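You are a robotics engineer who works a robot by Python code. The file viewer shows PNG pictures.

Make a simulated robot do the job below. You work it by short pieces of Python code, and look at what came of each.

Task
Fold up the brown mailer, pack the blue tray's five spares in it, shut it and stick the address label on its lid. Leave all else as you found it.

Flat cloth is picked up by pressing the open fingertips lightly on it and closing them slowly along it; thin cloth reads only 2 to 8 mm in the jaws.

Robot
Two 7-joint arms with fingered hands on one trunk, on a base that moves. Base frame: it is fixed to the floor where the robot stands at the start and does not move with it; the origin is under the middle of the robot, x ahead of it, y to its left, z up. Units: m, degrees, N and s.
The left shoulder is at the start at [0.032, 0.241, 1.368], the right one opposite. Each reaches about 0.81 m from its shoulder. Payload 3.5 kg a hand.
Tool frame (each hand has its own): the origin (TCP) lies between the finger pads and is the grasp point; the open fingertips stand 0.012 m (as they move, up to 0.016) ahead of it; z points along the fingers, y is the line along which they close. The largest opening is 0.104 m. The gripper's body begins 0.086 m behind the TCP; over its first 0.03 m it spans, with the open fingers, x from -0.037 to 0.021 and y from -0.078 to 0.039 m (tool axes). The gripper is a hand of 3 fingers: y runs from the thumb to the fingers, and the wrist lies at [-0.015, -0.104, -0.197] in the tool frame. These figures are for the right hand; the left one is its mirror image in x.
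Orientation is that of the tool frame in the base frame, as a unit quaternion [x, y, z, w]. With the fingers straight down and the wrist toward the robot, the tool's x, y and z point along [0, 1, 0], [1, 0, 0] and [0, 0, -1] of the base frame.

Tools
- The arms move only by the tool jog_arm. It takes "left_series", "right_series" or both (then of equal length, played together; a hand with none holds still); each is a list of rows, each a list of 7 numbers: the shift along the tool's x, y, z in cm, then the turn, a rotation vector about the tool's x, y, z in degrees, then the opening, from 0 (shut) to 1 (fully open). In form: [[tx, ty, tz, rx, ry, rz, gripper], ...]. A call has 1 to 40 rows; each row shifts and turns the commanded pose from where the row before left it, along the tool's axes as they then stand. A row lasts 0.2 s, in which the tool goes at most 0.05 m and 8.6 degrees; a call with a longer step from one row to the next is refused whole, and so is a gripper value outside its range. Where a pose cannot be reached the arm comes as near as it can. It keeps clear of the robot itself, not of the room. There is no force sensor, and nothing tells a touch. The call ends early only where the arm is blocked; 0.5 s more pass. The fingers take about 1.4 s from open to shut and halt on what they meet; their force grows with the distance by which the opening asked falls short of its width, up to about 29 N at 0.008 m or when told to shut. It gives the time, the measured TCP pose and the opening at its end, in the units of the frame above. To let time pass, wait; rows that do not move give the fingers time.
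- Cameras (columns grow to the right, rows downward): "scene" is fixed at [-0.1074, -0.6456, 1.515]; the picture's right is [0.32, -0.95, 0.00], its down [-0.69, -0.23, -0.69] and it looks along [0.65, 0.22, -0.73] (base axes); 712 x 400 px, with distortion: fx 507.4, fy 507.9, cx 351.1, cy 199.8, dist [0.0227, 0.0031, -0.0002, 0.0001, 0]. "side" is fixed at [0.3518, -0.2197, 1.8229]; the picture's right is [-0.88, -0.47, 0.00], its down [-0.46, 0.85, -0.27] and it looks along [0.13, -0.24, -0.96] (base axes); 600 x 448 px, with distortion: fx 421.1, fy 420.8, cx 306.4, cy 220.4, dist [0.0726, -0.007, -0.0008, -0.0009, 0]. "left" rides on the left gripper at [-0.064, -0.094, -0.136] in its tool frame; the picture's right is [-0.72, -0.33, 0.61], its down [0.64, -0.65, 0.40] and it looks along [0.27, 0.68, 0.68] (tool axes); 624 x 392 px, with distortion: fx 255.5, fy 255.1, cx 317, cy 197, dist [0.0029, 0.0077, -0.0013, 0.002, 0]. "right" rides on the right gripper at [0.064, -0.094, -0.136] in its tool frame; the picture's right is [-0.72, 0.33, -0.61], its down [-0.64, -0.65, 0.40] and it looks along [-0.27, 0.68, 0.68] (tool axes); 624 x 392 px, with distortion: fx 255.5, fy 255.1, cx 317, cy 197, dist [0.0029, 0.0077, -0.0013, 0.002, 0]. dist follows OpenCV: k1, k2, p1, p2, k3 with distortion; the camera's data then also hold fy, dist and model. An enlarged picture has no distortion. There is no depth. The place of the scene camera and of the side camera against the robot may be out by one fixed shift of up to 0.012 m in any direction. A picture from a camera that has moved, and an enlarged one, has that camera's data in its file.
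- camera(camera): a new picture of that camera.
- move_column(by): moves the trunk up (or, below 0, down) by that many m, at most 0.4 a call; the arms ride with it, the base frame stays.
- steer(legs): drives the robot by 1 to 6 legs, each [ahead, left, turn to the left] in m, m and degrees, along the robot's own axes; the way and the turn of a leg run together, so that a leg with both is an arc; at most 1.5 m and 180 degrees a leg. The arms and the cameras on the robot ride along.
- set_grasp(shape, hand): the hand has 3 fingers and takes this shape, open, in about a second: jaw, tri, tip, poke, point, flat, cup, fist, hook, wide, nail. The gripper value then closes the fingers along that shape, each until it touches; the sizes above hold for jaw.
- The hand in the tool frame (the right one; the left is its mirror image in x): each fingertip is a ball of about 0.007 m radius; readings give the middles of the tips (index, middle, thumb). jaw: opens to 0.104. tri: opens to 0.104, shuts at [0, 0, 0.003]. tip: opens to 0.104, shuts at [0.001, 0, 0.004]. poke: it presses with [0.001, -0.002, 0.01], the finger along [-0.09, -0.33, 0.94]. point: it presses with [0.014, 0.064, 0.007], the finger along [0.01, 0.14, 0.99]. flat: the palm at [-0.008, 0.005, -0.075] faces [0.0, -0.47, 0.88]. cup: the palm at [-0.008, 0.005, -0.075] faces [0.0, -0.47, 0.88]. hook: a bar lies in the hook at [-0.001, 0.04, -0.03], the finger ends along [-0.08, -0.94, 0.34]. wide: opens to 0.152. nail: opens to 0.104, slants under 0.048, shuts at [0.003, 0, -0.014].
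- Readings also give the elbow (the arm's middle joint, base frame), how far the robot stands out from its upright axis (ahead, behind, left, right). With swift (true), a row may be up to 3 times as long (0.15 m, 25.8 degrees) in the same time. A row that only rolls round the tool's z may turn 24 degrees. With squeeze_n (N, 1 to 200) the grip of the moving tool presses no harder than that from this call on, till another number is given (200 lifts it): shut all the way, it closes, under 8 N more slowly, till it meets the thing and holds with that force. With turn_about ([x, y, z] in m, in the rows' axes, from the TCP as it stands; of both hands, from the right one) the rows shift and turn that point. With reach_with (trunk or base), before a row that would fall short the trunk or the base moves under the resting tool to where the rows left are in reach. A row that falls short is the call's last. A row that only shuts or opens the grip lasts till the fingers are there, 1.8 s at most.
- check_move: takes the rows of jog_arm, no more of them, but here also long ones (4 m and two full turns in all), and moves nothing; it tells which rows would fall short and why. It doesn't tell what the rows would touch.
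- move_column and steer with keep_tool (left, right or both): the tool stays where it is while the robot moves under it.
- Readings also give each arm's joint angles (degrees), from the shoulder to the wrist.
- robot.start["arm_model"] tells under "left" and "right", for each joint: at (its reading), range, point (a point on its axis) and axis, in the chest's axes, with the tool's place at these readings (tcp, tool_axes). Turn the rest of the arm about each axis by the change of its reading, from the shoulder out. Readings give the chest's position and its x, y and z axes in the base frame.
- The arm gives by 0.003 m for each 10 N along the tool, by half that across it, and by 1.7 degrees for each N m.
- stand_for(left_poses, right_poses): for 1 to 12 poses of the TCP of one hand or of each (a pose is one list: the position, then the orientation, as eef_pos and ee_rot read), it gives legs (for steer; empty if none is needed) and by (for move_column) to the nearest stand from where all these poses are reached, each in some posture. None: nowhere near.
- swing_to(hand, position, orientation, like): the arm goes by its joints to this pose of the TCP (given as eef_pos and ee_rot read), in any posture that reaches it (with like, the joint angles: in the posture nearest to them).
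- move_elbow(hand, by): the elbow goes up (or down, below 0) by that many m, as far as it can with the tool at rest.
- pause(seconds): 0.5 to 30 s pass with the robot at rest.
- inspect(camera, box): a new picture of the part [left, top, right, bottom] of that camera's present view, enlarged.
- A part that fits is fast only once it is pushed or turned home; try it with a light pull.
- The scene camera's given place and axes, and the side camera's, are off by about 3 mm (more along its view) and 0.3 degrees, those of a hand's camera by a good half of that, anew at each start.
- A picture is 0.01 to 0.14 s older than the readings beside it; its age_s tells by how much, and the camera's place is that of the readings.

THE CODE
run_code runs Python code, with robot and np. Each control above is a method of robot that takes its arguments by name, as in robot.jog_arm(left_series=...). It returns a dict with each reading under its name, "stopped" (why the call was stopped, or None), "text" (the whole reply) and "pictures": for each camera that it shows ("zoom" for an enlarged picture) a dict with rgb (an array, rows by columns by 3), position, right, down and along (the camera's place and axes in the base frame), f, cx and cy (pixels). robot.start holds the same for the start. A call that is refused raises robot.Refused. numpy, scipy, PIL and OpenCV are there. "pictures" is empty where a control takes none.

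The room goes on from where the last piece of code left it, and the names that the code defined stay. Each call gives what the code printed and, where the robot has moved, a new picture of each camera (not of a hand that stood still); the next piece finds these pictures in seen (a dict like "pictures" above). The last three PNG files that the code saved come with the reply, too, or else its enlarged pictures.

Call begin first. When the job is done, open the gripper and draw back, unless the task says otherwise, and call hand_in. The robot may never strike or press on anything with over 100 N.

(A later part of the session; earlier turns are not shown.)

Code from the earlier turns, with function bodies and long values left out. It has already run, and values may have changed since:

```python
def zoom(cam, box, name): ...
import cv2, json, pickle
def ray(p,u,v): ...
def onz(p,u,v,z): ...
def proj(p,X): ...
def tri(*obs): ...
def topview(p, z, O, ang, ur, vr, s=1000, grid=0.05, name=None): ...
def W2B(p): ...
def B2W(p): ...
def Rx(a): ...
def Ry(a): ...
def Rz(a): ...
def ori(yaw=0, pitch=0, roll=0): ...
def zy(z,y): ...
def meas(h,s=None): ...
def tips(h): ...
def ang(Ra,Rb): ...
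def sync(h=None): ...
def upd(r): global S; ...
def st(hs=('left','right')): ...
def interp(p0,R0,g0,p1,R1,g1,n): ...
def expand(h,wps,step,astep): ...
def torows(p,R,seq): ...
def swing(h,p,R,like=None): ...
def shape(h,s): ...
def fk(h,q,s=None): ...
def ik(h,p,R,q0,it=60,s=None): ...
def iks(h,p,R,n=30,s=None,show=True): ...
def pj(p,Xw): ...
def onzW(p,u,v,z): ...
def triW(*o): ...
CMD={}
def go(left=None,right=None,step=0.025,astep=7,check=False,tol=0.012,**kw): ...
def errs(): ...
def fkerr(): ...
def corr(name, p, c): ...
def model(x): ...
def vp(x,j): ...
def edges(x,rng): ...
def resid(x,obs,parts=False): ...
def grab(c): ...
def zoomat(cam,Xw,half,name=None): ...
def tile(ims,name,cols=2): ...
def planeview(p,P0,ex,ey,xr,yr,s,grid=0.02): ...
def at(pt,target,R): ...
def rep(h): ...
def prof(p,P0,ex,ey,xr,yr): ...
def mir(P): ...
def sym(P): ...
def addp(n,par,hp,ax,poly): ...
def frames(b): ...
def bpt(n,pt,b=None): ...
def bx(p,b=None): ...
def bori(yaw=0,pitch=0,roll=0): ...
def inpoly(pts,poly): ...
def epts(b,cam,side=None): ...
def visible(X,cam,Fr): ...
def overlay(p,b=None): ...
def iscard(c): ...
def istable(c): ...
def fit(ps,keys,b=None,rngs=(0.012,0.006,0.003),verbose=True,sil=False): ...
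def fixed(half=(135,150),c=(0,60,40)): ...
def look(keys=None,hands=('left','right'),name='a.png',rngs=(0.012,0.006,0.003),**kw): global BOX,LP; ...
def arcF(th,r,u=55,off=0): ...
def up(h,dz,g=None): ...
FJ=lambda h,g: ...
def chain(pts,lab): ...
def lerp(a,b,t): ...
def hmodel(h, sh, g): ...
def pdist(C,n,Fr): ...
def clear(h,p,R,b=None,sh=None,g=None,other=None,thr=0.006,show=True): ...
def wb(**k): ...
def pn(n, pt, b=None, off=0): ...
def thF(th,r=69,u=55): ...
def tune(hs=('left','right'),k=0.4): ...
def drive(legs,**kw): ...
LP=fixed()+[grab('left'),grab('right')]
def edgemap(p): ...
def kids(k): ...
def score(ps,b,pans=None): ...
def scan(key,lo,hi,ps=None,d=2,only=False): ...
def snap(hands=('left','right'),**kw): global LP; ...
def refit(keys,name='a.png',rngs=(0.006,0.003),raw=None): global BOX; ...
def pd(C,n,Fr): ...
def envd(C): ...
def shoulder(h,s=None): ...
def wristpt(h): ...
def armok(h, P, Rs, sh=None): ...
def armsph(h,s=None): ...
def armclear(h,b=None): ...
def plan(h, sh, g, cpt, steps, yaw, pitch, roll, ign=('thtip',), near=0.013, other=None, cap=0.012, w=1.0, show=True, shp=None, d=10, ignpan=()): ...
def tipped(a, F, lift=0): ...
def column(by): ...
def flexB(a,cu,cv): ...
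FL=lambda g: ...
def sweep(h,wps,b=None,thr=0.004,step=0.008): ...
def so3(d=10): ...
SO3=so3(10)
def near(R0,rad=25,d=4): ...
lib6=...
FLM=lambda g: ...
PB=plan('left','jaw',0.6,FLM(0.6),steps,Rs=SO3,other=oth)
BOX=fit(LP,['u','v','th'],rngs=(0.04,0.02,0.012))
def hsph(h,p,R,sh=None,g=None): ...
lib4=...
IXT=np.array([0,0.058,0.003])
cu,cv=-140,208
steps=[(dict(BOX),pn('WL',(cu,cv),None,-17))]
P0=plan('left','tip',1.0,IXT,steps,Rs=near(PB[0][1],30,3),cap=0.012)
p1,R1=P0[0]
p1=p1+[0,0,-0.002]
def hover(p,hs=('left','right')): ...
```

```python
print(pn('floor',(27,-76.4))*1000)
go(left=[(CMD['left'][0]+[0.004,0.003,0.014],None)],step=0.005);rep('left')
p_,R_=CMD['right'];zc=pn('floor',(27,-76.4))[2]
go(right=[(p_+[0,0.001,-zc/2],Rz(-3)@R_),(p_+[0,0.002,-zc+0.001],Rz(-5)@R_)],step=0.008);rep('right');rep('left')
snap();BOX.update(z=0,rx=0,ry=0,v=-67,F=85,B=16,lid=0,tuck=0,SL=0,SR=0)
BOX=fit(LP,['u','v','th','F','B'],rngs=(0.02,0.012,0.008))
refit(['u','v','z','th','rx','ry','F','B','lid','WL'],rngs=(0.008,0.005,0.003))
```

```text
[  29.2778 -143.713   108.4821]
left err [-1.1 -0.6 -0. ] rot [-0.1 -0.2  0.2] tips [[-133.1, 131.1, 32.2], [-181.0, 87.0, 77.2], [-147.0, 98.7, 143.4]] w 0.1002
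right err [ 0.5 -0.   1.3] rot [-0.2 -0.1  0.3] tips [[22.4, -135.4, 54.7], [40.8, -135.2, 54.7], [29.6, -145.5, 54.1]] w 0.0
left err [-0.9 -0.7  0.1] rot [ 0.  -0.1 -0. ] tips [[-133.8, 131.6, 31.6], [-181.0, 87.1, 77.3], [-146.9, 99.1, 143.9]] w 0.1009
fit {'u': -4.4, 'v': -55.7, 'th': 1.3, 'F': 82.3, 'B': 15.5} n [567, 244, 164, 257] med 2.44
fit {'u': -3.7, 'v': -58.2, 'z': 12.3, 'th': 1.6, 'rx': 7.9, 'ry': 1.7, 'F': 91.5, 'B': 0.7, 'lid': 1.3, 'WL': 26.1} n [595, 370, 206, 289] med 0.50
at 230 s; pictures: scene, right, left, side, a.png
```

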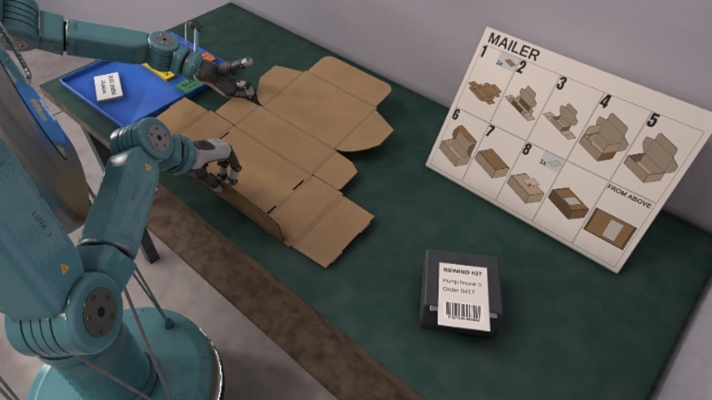

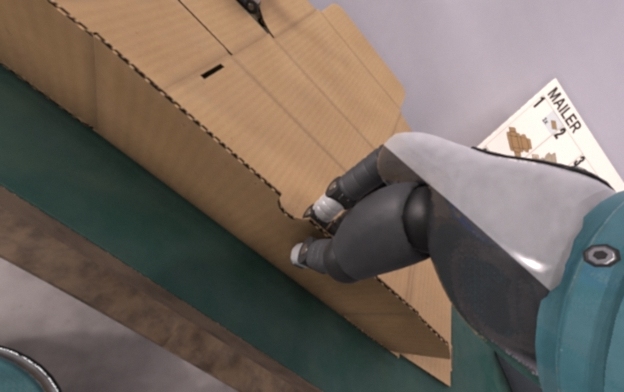

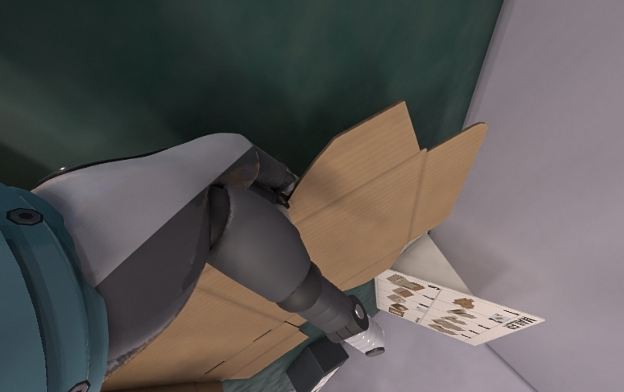

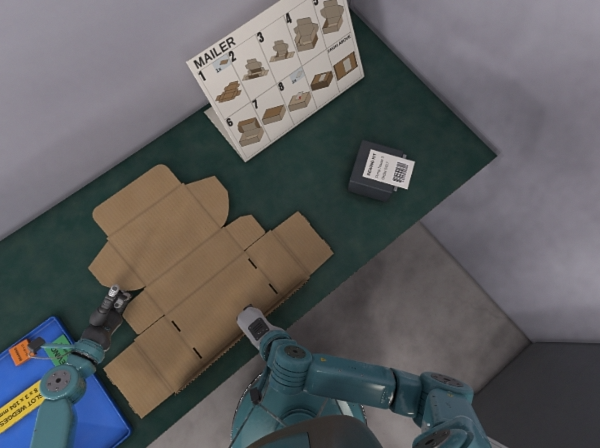

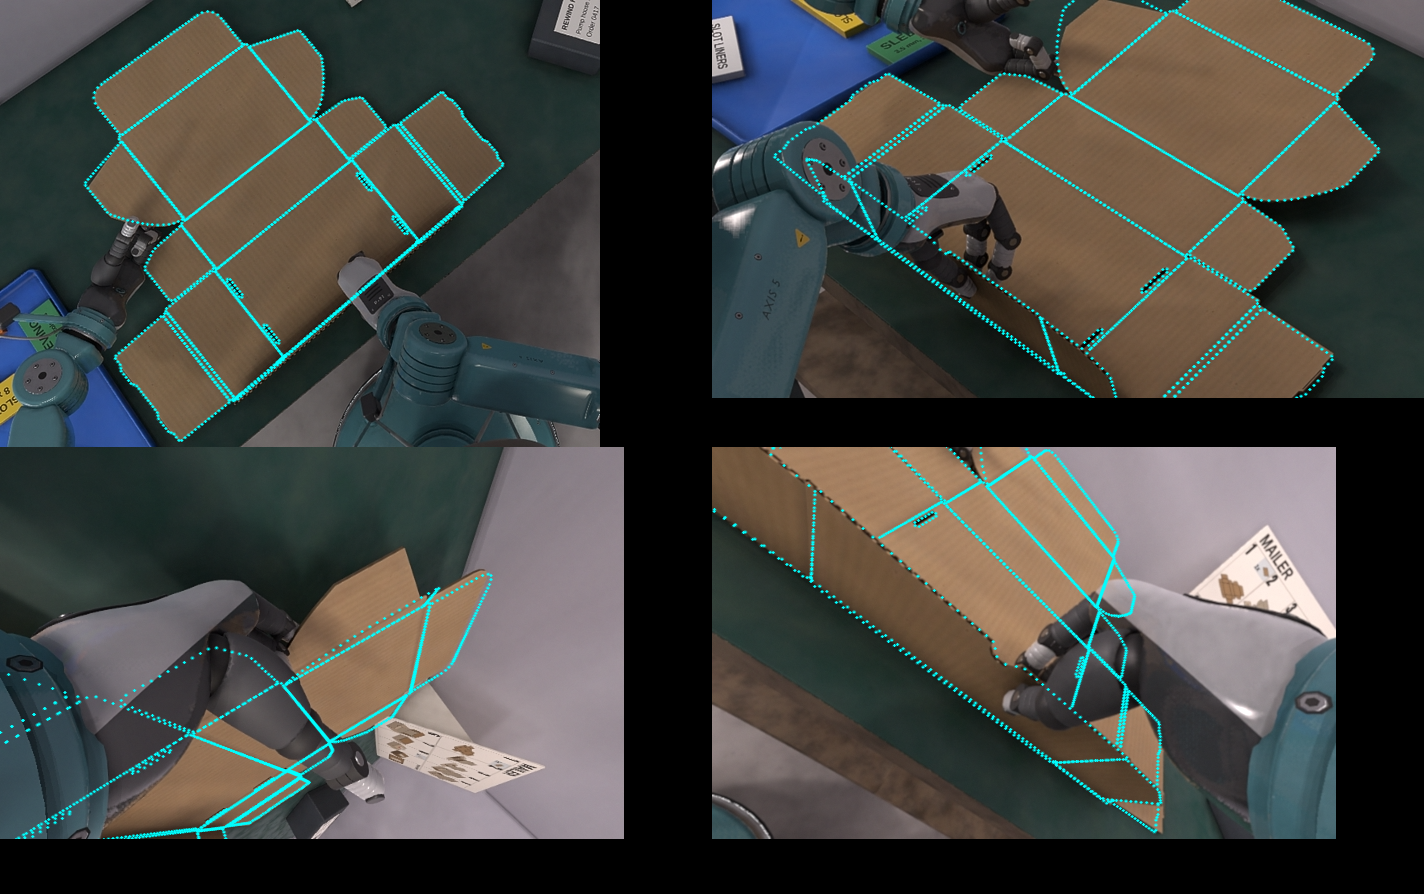

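```python
BOX['WL']=3
BOX=fit(LP,['u','v','z','th','rx','ry','F','B','lid','WL','SR','SL'],rngs=(0.008,0.005,0.003))
def local(n,X,b=None):
    R_,t=frames(b or BOX)[n];return R_.T@(X-t)*1000
print(local('WL',tips('left')[0]));clear('left',*meas('left'))
pw=pn('F',(local('F',CMD['right'][0])[0],local('F',CMD['right'][0])[1]));print(pw,CMD['right'][0])
go(right=[(None,None,0.08,3),(None,None,0.2,3),(None,None,0.45,3)])
go(right=[up('right',0.06)],step=0.015)
snap();refit(['u','v','z','th','rx','ry','F','B','lid','WL'],rngs=(0.008,0.005,0.003));print(local('WL',tips('left')[0]))
```

```text
fit {'u': -3.8, 'v': -58.0, 'z': 11.5, 'th': 1.6, 'rx': 8.2, 'ry': 1.9, 'F': 91.8, 'B': 0.8, 'lid': 1.1, 'WL': -2.3, 'SR': 2.1, 'SL': 0.0} n [578, 391, 212, 305] med 0.50
[-124.8615  193.5947  -13.8862]
[('eBL', 'md0', -2.2), ('eBL', 'palm0', 1.1), ('WL', 'ix1', -2.6), ('WL', 'md1', 1.4)]
[ 0.0275 -0.1389  0.056 ] [ 0.0276 -0.1404  0.0558]
fit {'u': -3.4, 'v': -58.8, 'z': 15.9, 'th': 1.7, 'rx': 4.5, 'ry': 4.8, 'F': 87.7, 'B': -0.8, 'lid': 1.4, 'WL': 2.1} n [589, 490, 202, 402] med 0.44
[-123.646   195.1014  -13.1473]
at 235 s; pictures: scene, right, left, side, a.png
```

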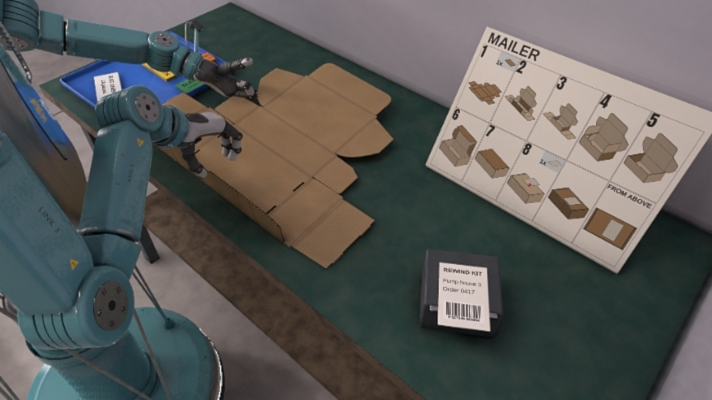

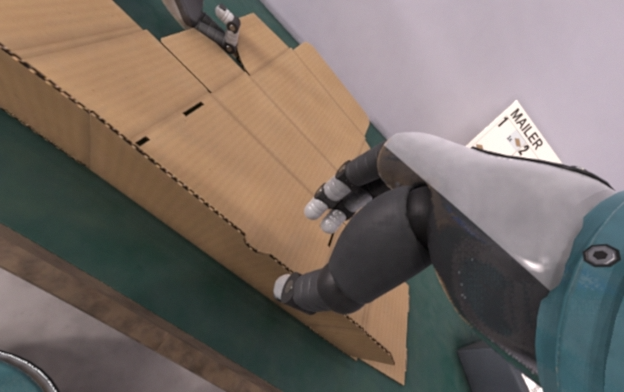

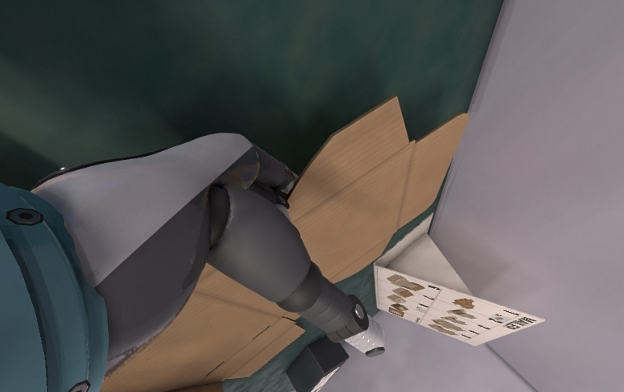

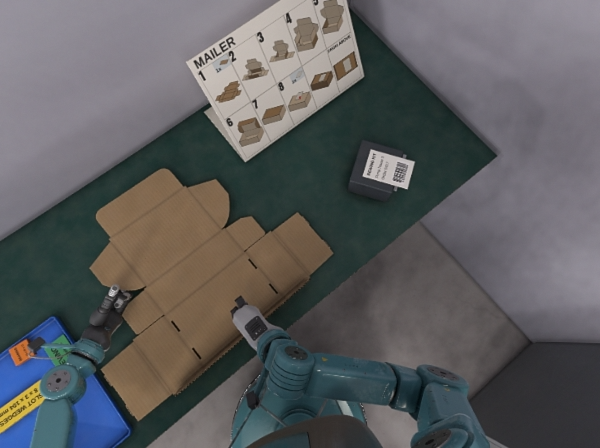

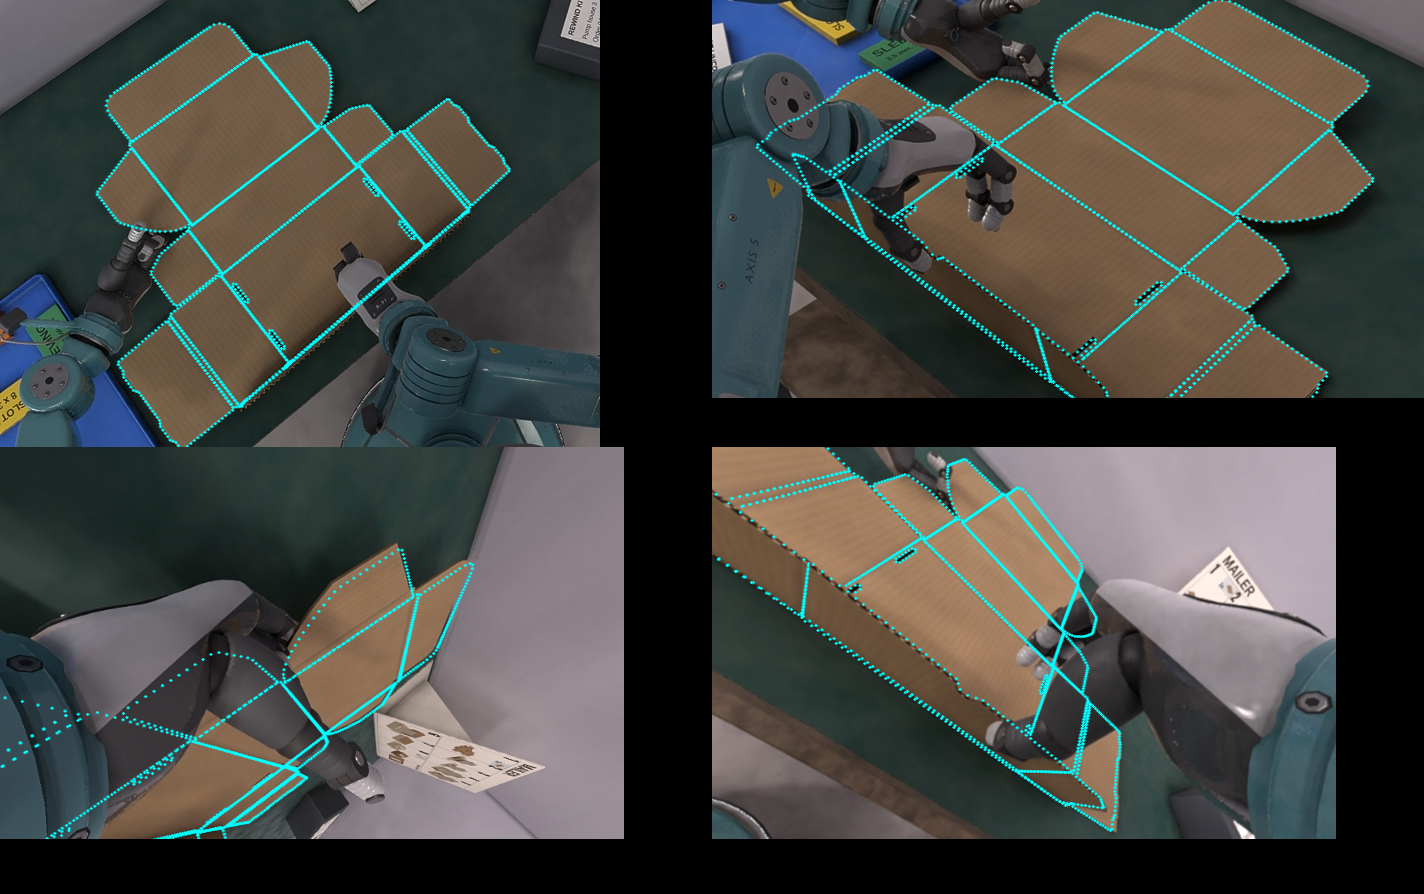

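```python
B0=dict(BOX);B0.update(z=0,rx=0,ry=0,B=0,lid=0,WL=0,SR=0,SL=0,F=84)
Rh=ori(72+B0['th'],0);ph=bx([48,-8,8.5],B0)
for a in (70,80,90,100): print(a,end=' ');clear('right',ph,Rh,flexB(a,-130,200),'jaw',0.75,thr=0.03)
wp=[(CMD['right'][0]+[0,0.03,0.03],None,0.75),(ph+[0,0,0.11],Rh),(ph+[0,0,0.04],Rh)]
sweep('right',wp);go(right=wp,check=True)
go(right=wp);tune('right')
go(right=[(ph,Rh)],step=0.005);rep('right');rep('left')
snap();BOX.update(z=0,rx=0,ry=0,B=16,lid=3,WL=3,SR=0,SL=0,F=84)
BOX=fit(LP[:2],['u','v','th','F','B','lid'],rngs=(0.012,0.008))
refit(['u','v','th','F','B','lid','WL'],rngs=(0.008,0.005,0.003));print(local('WL',tips('left')[0]))
```

```text
70 [('floor', 'thtip', -2.2), ('floor', 'ixtip', -3.5), ('floor', 'mdtip', -4.2), ('SR', 'thtip', 21.9), ('table', 'mdtip', -1.2)]
80 [('floor', 'thtip', -2.2), ('floor', 'ixtip', -3.5), ('floor', 'mdtip', -4.2), ('SR', 'thtip', 21.9), ('table', 'mdtip', -1.2)]
90 [('floor', 'thtip', -2.2), ('floor', 'ixtip', -3.5), ('floor', 'mdtip', -4.2), ('SR', 'thtip', 21.9), ('WR', 'wristtip', 23.2), ('table', 'mdtip', -1.2)]
100 [('floor', 'thtip', -2.2), ('floor', 'ixtip', -3.5), ('floor', 'mdtip', -4.2), ('lid', 'md0', 29.3), ('lid', 'palmtip', 22.7), ('lid', 'wrist0', 2.7), ('tuck', 'wrist1', 7.2), ('SR', 'thtip', 21.9), ('WR', 'palmtip', 24.1), ('WR', 'wrist1', -12.5), ('table', 'mdtip', -1.2)]
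sweep {}
every row is in reach
right fingertips at the last pose, as now bent (base frame): [[0.535, -0.204, 0.808], [0.548, -0.215, 0.808], [0.501, -0.255, 0.809]]
right err [1.3 0.1 4.2] rot [ 0.2  0.6 -0.2] tips [[0.2, -57.7, 9.6], [5.0, -41.3, 10.1], [90.6, -79.9, 9.9]] w 0.0797
left err [-1.4 -0.4 -1.2] rot [-0.2 -0.2  0.2] tips [[-134.4, 132.1, 27.4], [-181.3, 87.2, 76.1], [-147.4, 99.6, 142.7]] w 0.104
fit {'u': -3.5, 'v': -56.2, 'th': 1.4, 'F': 80.1, 'B': 17.7, 'lid': -1.9} n [578, 490] med 0.80
fit {'u': -3.9, 'v': -55.8, 'th': 1.4, 'F': 82.5, 'B': 16.5, 'lid': -0.4, 'WL': 11.5} n [575, 498, 139, 270] med 0.77
[-124.3522  193.9197   -9.647 ]
at 241 s; pictures: scene, right, side, a.png
```

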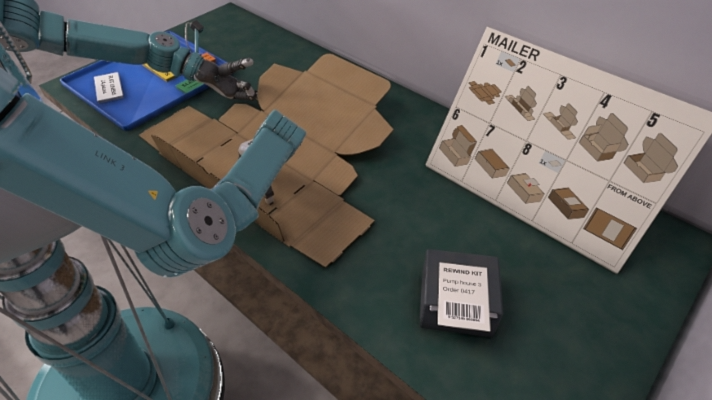

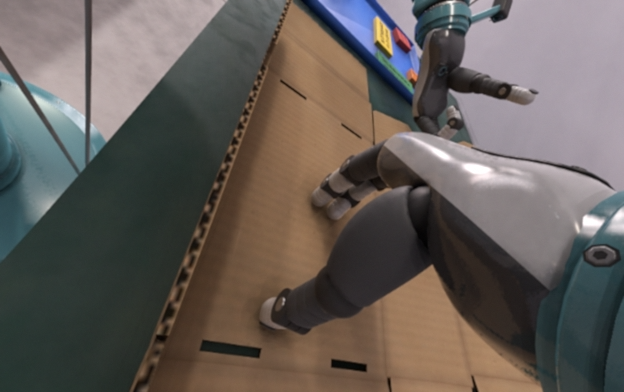

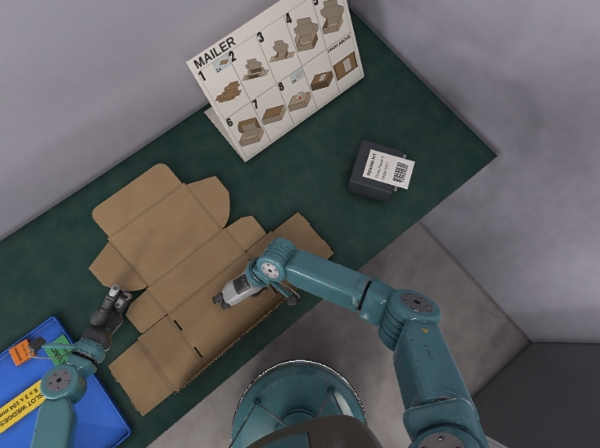

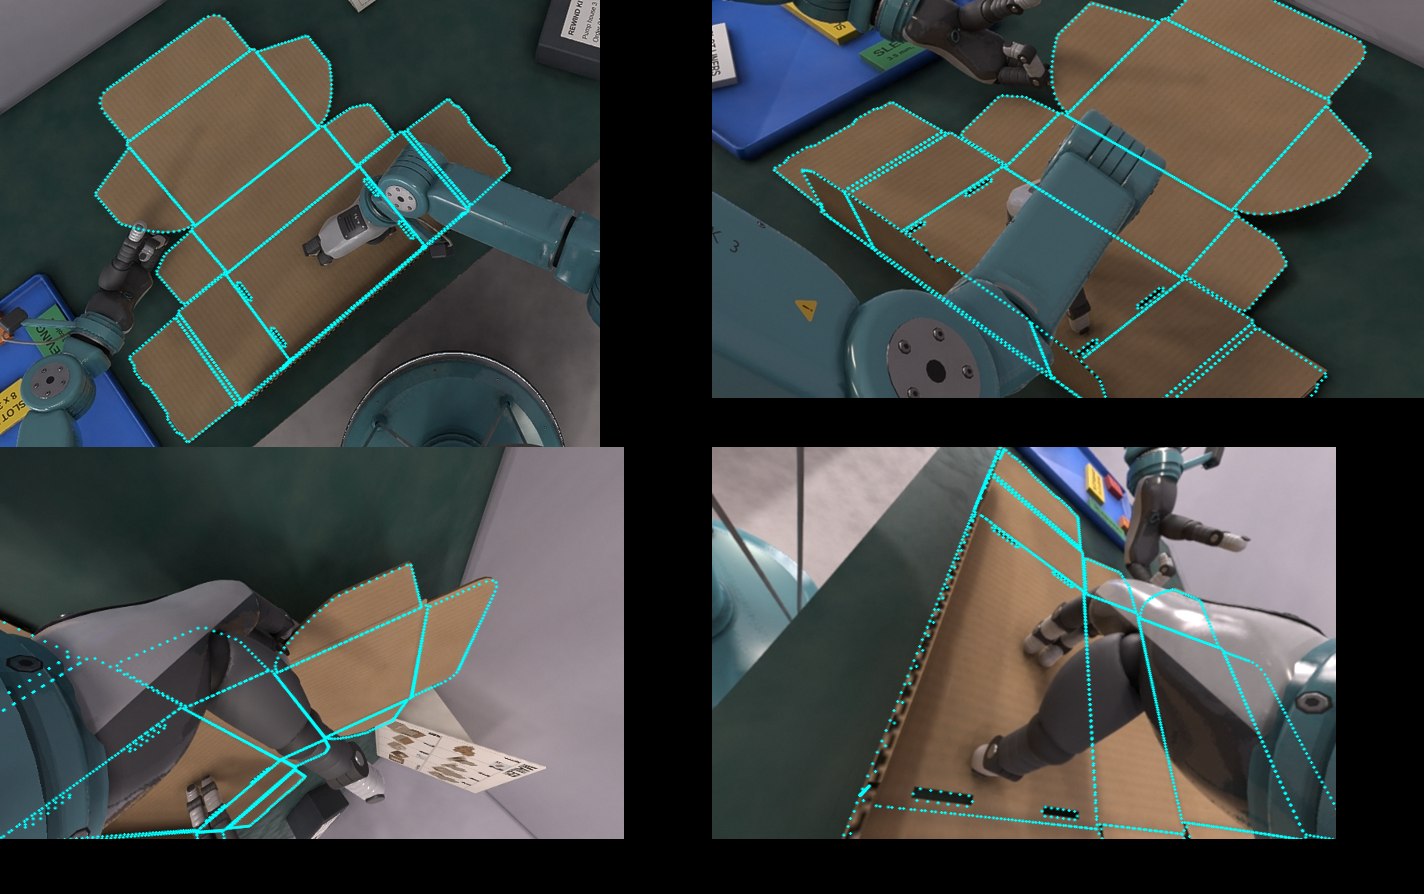

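```python
lib6=lib6.replace("d=10,ignpan=()):","d=10,ignpan=(),R0=None):").replace("        if prev is None: acc=cs[k]\n","        if prev is None:\n            acc=cs[k]\n            if R0 is not None:\n                an=np.degrees(2*np.arccos(np.clip(abs(Q[k]@Rot.from_matrix(R0).as_quat()),0,1)));acc=acc+w*(an*0.03+(an/14)**2*0.5+np.maximum(0,an-22)**2)\n")
exec(lib6)
B0=dict(BOX);B0.update(B=0,lid=0,WL=0)
def flexB(a,cu,cv):
    e=min(max(a,0),28+0.135*a);r=cv-76.4
    b=dict(B0);b.update(B=a,lid=max(0,e*(cv-157)/r*1.07-5),WL=max(0,e*(abs(cu)-109.3)/r*1.68+5));return b
cu,cv=-126,198
AB=(24,32,40,48,56,64,72,80,88,94)
steps=[(flexB(a,cu,cv),pn('WL',(cu,cv),flexB(a,cu,cv),-8.7)) for a in AB]
PB=plan('left','tip',1.0,IXT,steps,Rs=SO3,R0=CMD['left'][1])
go(left=PB,check=True,step=0.015);
```

```text
[ 0.92  0.25  0.29  0.19  0.35 -0.92] viol 5.5 arm 26 [-136.  130.   47.] [('WL', 'ix2', -1.2), ('WL', 'md1', 1.0)]
[ 0.93  0.04  0.35  0.24  0.65 -0.72] viol 5.4 arm 18 [-136.  121.   65.] [('WL', 'ix2', -0.1), ('WL', 'md1', 1.2)]
[ 0.96 -0.08  0.25  0.19  0.87 -0.45] viol 4.2 arm 19 [-135.  111.   79.] [('WL', 'ix2', -0.7), ('WL', 'md1', 2.1)]
[ 0.97 -0.22  0.15  0.25  0.92 -0.29] viol 4.1 arm 17 [-135.   99.   91.] [('WL', 'ix2', -0.4), ('WL', 'md1', 2.2)]
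[ 0.94 -0.35  0.05  0.35  0.93 -0.14] viol 3.2 arm 14 [-135.   85.  102.] [('WL', 'ix2', 0.5)]
[ 0.88 -0.47 -0.06  0.47  0.88 -0.01] viol 1.6 arm 9 [-135.   70.  111.] [('WL', 'ixtip', 0.5)]
[ 0.81 -0.49 -0.32  0.56  0.81  0.18] viol 0.4 arm 21 [-134.   54.  117.] [('WL', 'ixtip', 0.5)]
[ 0.71 -0.56 -0.42  0.68  0.7   0.2 ] viol 0.0 arm 21 [-134.   37.  121.] [('WL', 'ixtip', 0.4)]
[ 0.71 -0.56 -0.42  0.68  0.7   0.2 ] viol 0.0 arm 29 [-133.   19.  122.] [('WL', 'ixtip', 0.5)]
[ 0.71 -0.56 -0.42  0.68  0.7   0.2 ] viol 0.0 arm 30 [-133.    6.  122.] [('WL', 'ixtip', 0.5)]
every row is in reach
left fingertips at the last pose, as now bent (base frame): [[0.66, -0.095, 0.885], [0.678, -0.016, 0.884], [0.613, 0.014, 0.86]]
at 241 s; pictures: scene, side
```

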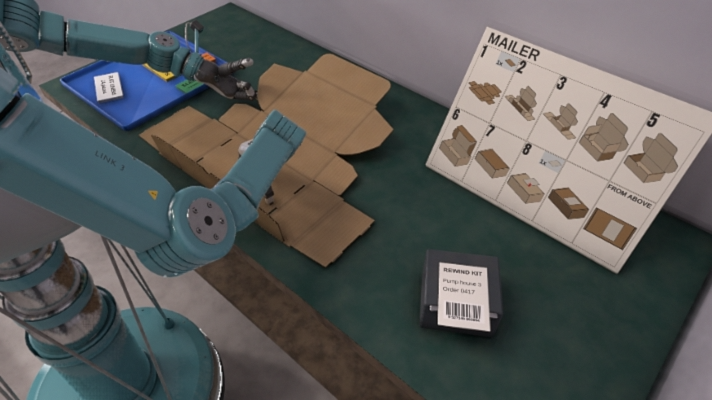

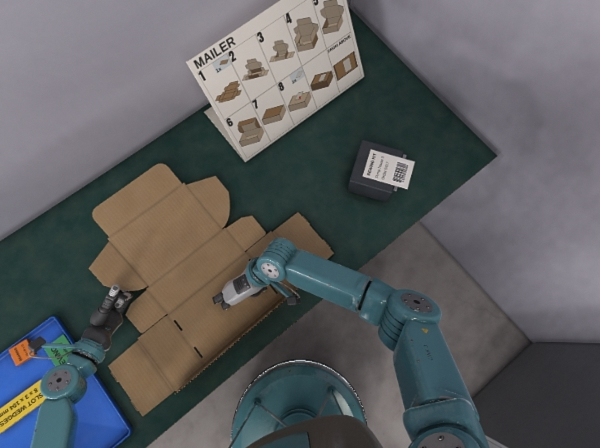

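```python
go(left=PB[:5],step=0.006,astep=3.5);rep('left');st(['left'])
snap();BOX.update(flexB(54,cu,cv))
scan('B',40,70,only=False);scan('lid',-6,24);scan('WL',-6,40)
refit(['u','v','th','F','B','lid','WL'],rngs=(0.008,0.005,0.003));print(local('WL',tips('left')[0]))
```

```text
left err [-1.2  2.  -1.9] rot [-0.3 -0.1  0. ] tips [[-136.7, 88.7, 99.1], [-204.9, 46.5, 96.4], [-178.5, -21.7, 116.3]] w 0.104
left p [-159.2   34.1  107.9] err [-1.2  2.  -1.9] rot [-0.3 -0.1  0. ] w 104.0 tip q [ 26  16 -13  41 121 -69 -21] elb [-393 -232  250]
scan B 52.0 peak 25.7 med 14.8
scan lid 6.0 peak 13.8 med 7.5
scan WL 28.0 peak 4.7 med 3.4
fit {'u': -4.2, 'v': -58.4, 'th': 2.3, 'F': 83.9, 'B': 52.8, 'lid': 5.2, 'WL': 25.2} n [613, 433, 213, 282] med 0.61
[-122.8305  200.5281  -11.6826]
at 246 s; pictures: scene, left, side, a.png
```

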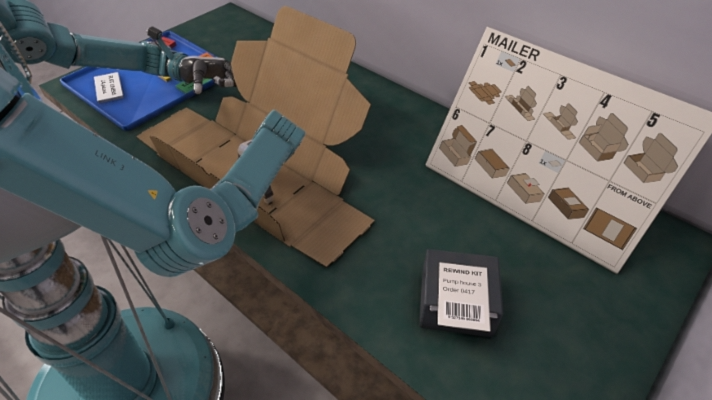

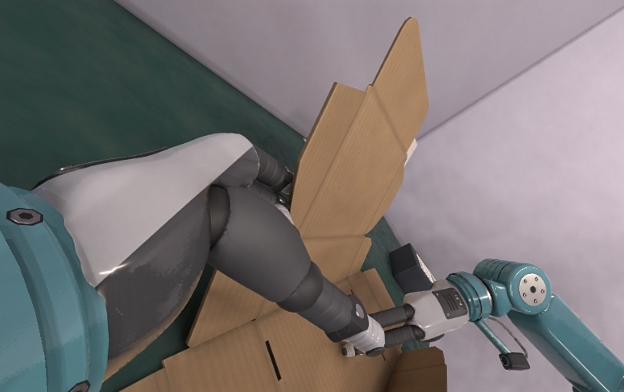

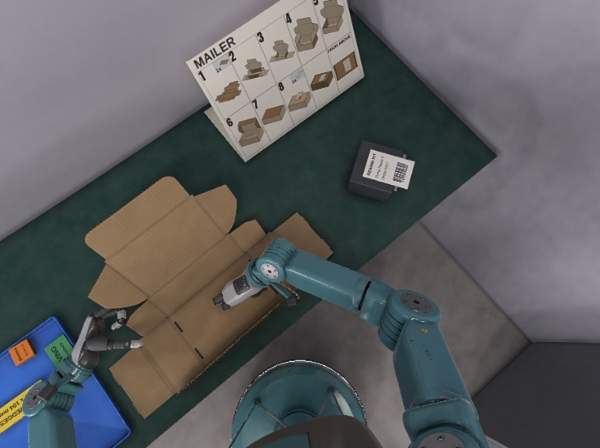

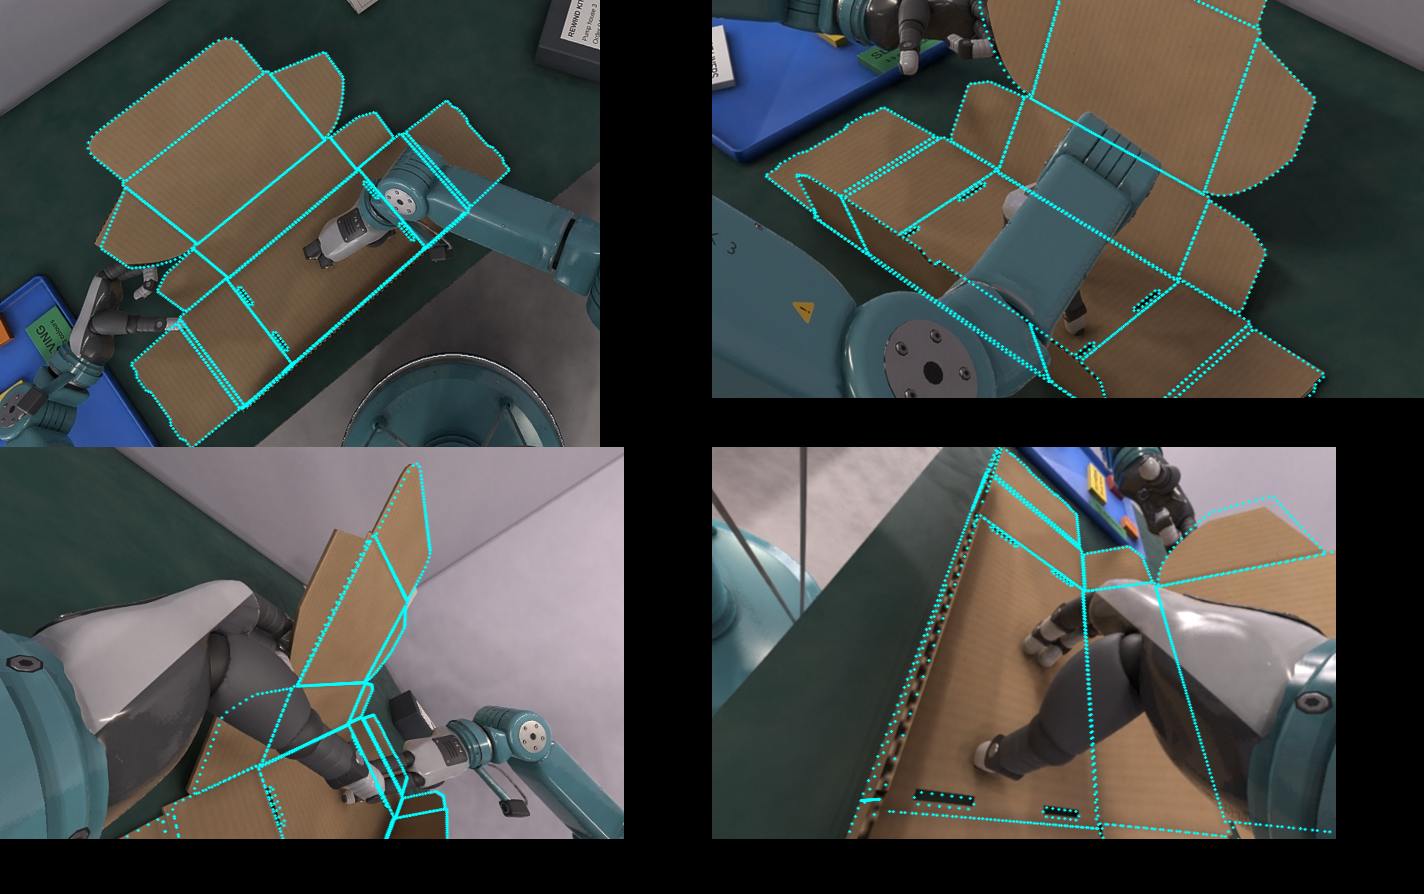

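```python
go(left=PB[5:],step=0.006,astep=3.5);rep('left');st(['left']);rep('right')
def fixed(half=(135,150),c=(0,60,40)):
    c=np.array(c,float)
    if BOX.get('B',0)>30: return [zoomat('side',bx([0,30,90]),175),zoomat('scene',bx([0,30,110]),200)]
    return [zoomat('side',bx(c),half[0]*1.3),zoomat('scene',bx(c),half[1])]
snap();BOX.update(B=92,lid=8,WL=8)
scan('B',76,104);scan('lid',-6,24)
refit(['u','v','th','F','B','lid','WL'],name='b.png',rngs=(0.008,0.005,0.003));print(local('WL',tips('left')[0]))
go(left=PB[2:-1][::-1],step=0.01,astep=5);upd(robot.pause(seconds=1))
snap();BOX.update(B=50,lid=0,WL=0)
scan('B',36,70);scan('lid',-10,16)
refit(['u','v','th','F','B','lid','WL'],rngs=(0.008,0.005,0.003));print(local('WL',tips('left')[0]))
```

```text
left err [-1.5  1.2  0.1] rot [-0.2  0.2  0.1] tips [[-134.2, 11.2, 122.9], [-213.8, -2.4, 122.4], [-215.8, -74.4, 98.7]] w 0.104
left p [-176.3  -31.5  111.3] err [-1.5  1.2  0.1] rot [-0.2  0.2  0.1] w 104.0 tip q [ 23  26 -20  62 112 -74 -38] elb [-444 -243  259]
right err [-0.2 -1.2  5.2] rot [-0.   0.5 -0.1] tips [[-0.8, -59.4, 8.9], [4.4, -42.8, 9.5], [88.1, -79.1, 10.0]] w 0.0777
scan B 90.0 peak 35.2 med 14.1
scan lid 8.0 peak 22.8 med 8.7
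fit {'u': -4.4, 'v': -59.3, 'th': 2.4, 'F': 83.9, 'B': 92.0, 'lid': 4.3, 'WL': 8.3} n [561, 518, 258, 280] med 0.73
[-125.4427  198.3233   -9.3012]
scan B 50.0 peak 32.7 med 16.0
scan lid 0.0 peak 19.8 med 10.9
fit {'u': -4.3, 'v': -58.9, 'th': 2.4, 'F': 84.1, 'B': 49.7, 'lid': 1.7, 'WL': 4.1} n [632, 510, 98, 289] med 0.60
[-123.4806  198.8704  -25.0441]
at 256 s; pictures: scene, left, side, b.png, a.png
```

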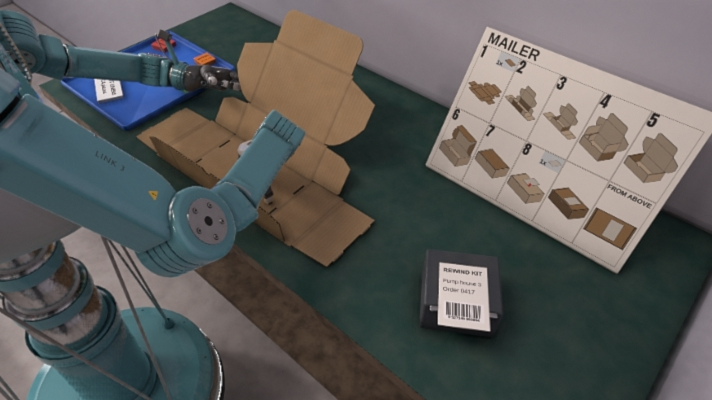

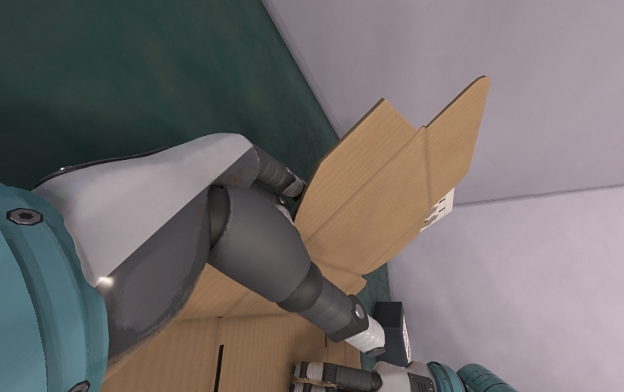

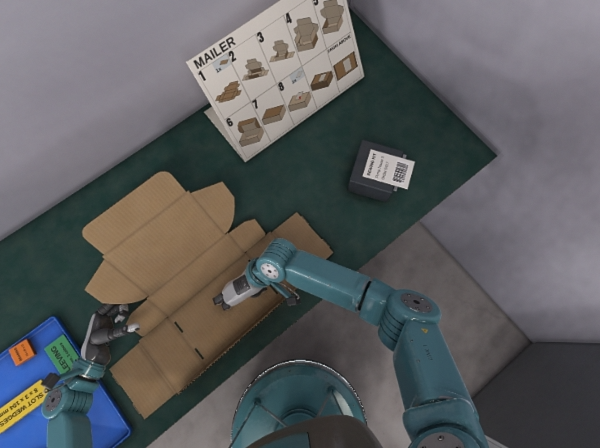

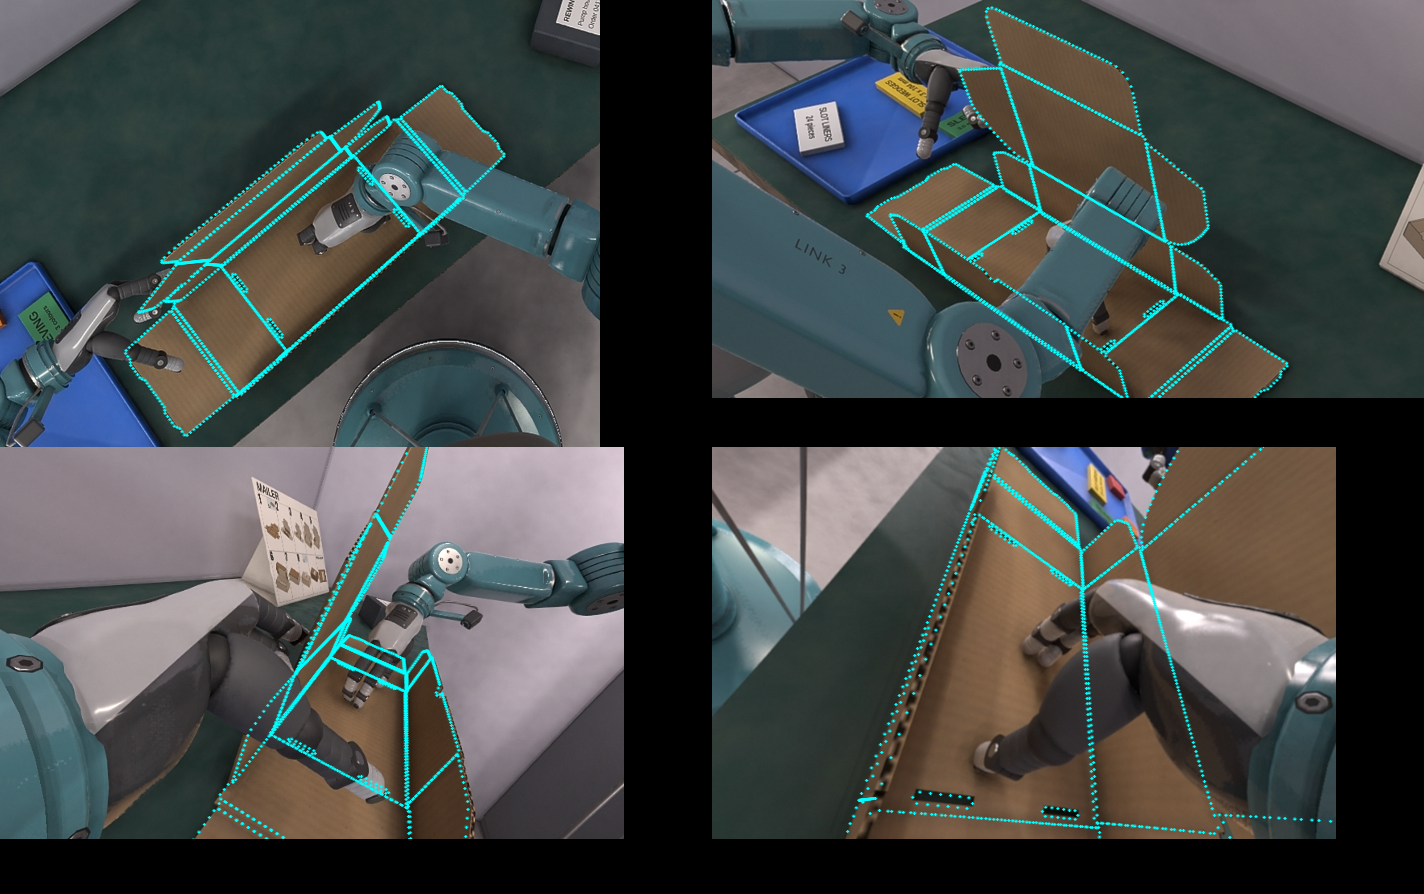

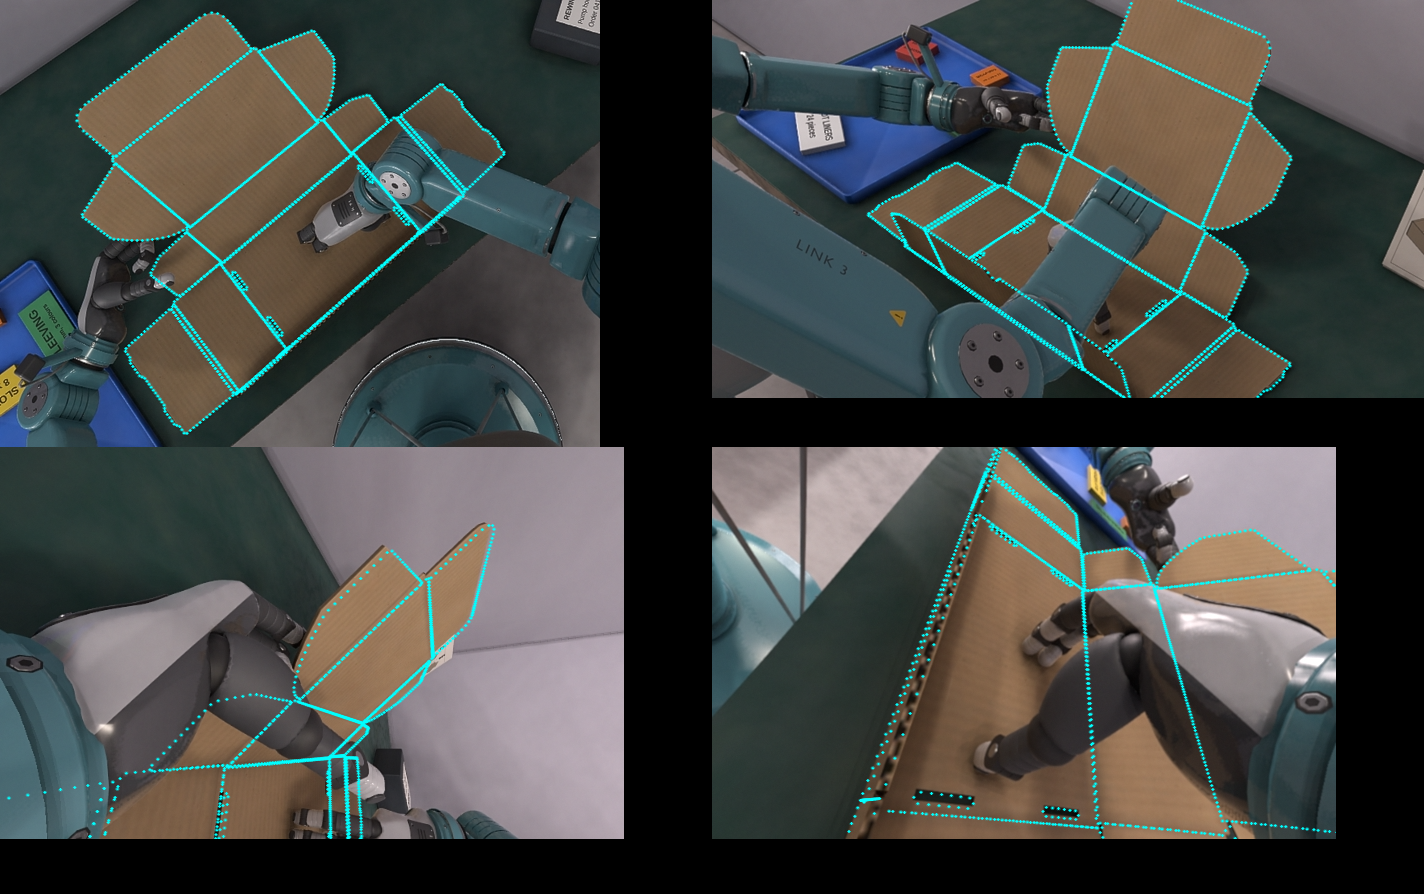

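```python
B0=dict(BOX);B0.update(B=0,lid=0,WL=0)
def flexB(a,cu,cv):
    b=dict(B0);b.update(B=a,lid=2+min(1,(a-45)/40)*4*(cv-157)/40,WL=4+min(1,(a-45)/40)*5);return b
Rh=ori(15+B0['th'],0);ph=bx([243,0,7.5],B0)
for a in (110,125,136,142): print(a,end=' ');clear('right',ph,Rh,flexB(a,-130,200),'jaw',1,thr=0.03)
wp=[(CMD['right'][0]+[0,0,0.10],None),(bx([150,-10,110]),ori(50)),(ph+[0,0,0.10],Rh,1.0),(ph+[0,0,0.02],Rh)]
sweep('right',wp[1:]);go(right=wp,check=True)
go(right=wp[:1],step=0.015);go(right=wp[1:]);tune('right')
go(right=[(ph,Rh)],step=0.005);rep('right')
snap();refit(['u','v','th','F','B','lid','WL'],rngs=(0.008,0.005,0.003))
B0=dict(BOX);B0.update(B=0,lid=0,WL=0)
cu,cv=-122,200
AB=(48,56,64,72,80,88,96,104,112,120,128,136,140)
steps=[(flexB(a,cu,cv),pn('WL',(cu,cv),flexB(a,cu,cv),-8.7)) for a in AB]
PB=plan('left','tip',1.0,IXT,steps,Rs=SO3,R0=CMD['left'][1])
go(left=PB,check=True,step=0.015);
```

```text
110 [('eBR', 'ix1', 29.5), ('SR', 'ixtip', 13.9), ('PR', 'ixtip', 7.3), ('PR', 'mdtip', 23.4), ('IR', 'thtip', -3.5), ('IR', 'ixtip', -4.5), ('IR', 'mdtip', -5.5), ('table', 'mdtip', -2.5)]
125 [('eBR', 'ix1', 25.7), ('SR', 'ixtip', 13.9), ('PR', 'ixtip', 7.3), ('PR', 'mdtip', 23.4), ('IR', 'thtip', -3.5), ('IR', 'ixtip', -4.5), ('IR', 'mdtip', -5.5), ('table', 'mdtip', -2.5)]
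136 [('eBR', 'ix1', 25.3), ('SR', 'ixtip', 13.9), ('PR', 'ixtip', 7.3), ('PR', 'mdtip', 23.4), ('IR', 'thtip', -3.5), ('IR', 'ixtip', -4.5), ('IR', 'mdtip', -5.5), ('table', 'mdtip', -2.5)]
142 [('eBR', 'ix1', 25.2), ('SR', 'ixtip', 13.9), ('PR', 'ixtip', 7.3), ('PR', 'mdtip', 23.4), ('IR', 'thtip', -3.5), ('IR', 'ixtip', -4.5), ('IR', 'mdtip', -5.5), ('table', 'mdtip', -2.5)]
sweep {('floor', 'th'): (3.4, [50, -65, 14]), ('floor', 'ix'): (2.1, [50, -65, 14]), ('floor', 'md'): (1.4, [50, -65, 14])}
every row is in reach
right fingertips at the last pose, as now bent (base frame): [[0.506, -0.414, 0.785], [0.505, -0.431, 0.786], [0.416, -0.412, 0.787]]
right err [-1.   0.4  3.7] rot [ 0.6 -0.  -0. ] tips [[214.5, 6.6, 8.8], [230.2, 10.5, 8.2], [255.9, -104.8, 9.8]] w 0.0947
fit {'u': -4.5, 'v': -59.2, 'th': 2.4, 'F': 84.1, 'B': 49.4, 'lid': 1.8, 'WL': 3.7} n [651, 490, 101, 208] med 0.58
[ 0.85  0.48 -0.21 -0.52  0.77 -0.36] viol 6.0 arm 30 [-134.   99.   89.] [('WL', 'ix2', -8.0)]
[ 0.77  0.52 -0.37 -0.58  0.81 -0.07] viol 4.3 arm 30 [-133.   85.  100.] [('WL', 'ix2', -7.5)]
[ 0.77  0.52 -0.37 -0.46  0.85  0.25] viol 4.6 arm 30 [-133.   70.  110.] [('WL', 'ix2', -7.7)]
[ 0.79  0.39 -0.47 -0.12  0.86  0.5 ] viol 6.7 arm 30 [-132.   53.  117.] [('WL', 'ix2', -8.0), ('WL', 'md1', 2.4)]
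[ 0.88 -0.29 -0.39  0.47  0.72  0.52] viol 5.2 arm 21 [-132.   36.  122.] [('WL', 'ix2', -1.2)]
[ 0.78 -0.38 -0.49  0.62  0.57  0.54] viol 0.0 arm 19 [-131.   18.  124.] [('WL', 'ixtip', 0.4)]
[ 0.67 -0.45 -0.59  0.73  0.56  0.4 ] viol 0.2 arm 30 [-130.    1.  124.] [('WL', 'ixtip', 0.4)]
[ 0.59 -0.61 -0.53  0.81  0.49  0.33] viol 0.0 arm 24 [-130.  -16.  121.] [('WL', 'ixtip', 0.4)]
[ 0.59 -0.61 -0.53  0.81  0.49  0.33] viol 0.0 arm 29 [-129.  -33.  116.] [('WL', 'ixtip', 0.4)]
[ 0.59 -0.61 -0.53  0.81  0.49  0.33] viol 0.0 arm 29 [-128.  -48.  109.] [('WL', 'ixtip', 0.4)]
[ 0.59 -0.61 -0.53  0.81  0.49  0.33] viol 0.0 arm 29 [-128.  -63.   99.] [('WL', 'ixtip', 0.4)]
[ 0.59 -0.61 -0.53  0.81  0.49  0.33] viol 0.0 arm 29 [-127.  -76.   88.] [('WL', 'ixtip', 0.4)]
[ 0.59 -0.61 -0.53  0.81  0.49  0.33] viol 0.0 arm 29 [-127.  -82.   82.] [('WL', 'ixtip', 0.4)]
every row is in reach
left fingertips at the last pose, as now bent (base frame): [[0.574, -0.064, 0.843], [0.611, 0.007, 0.842], [0.559, 0.046, 0.805]]
at 265 s; pictures: scene, right, side, a.png
```

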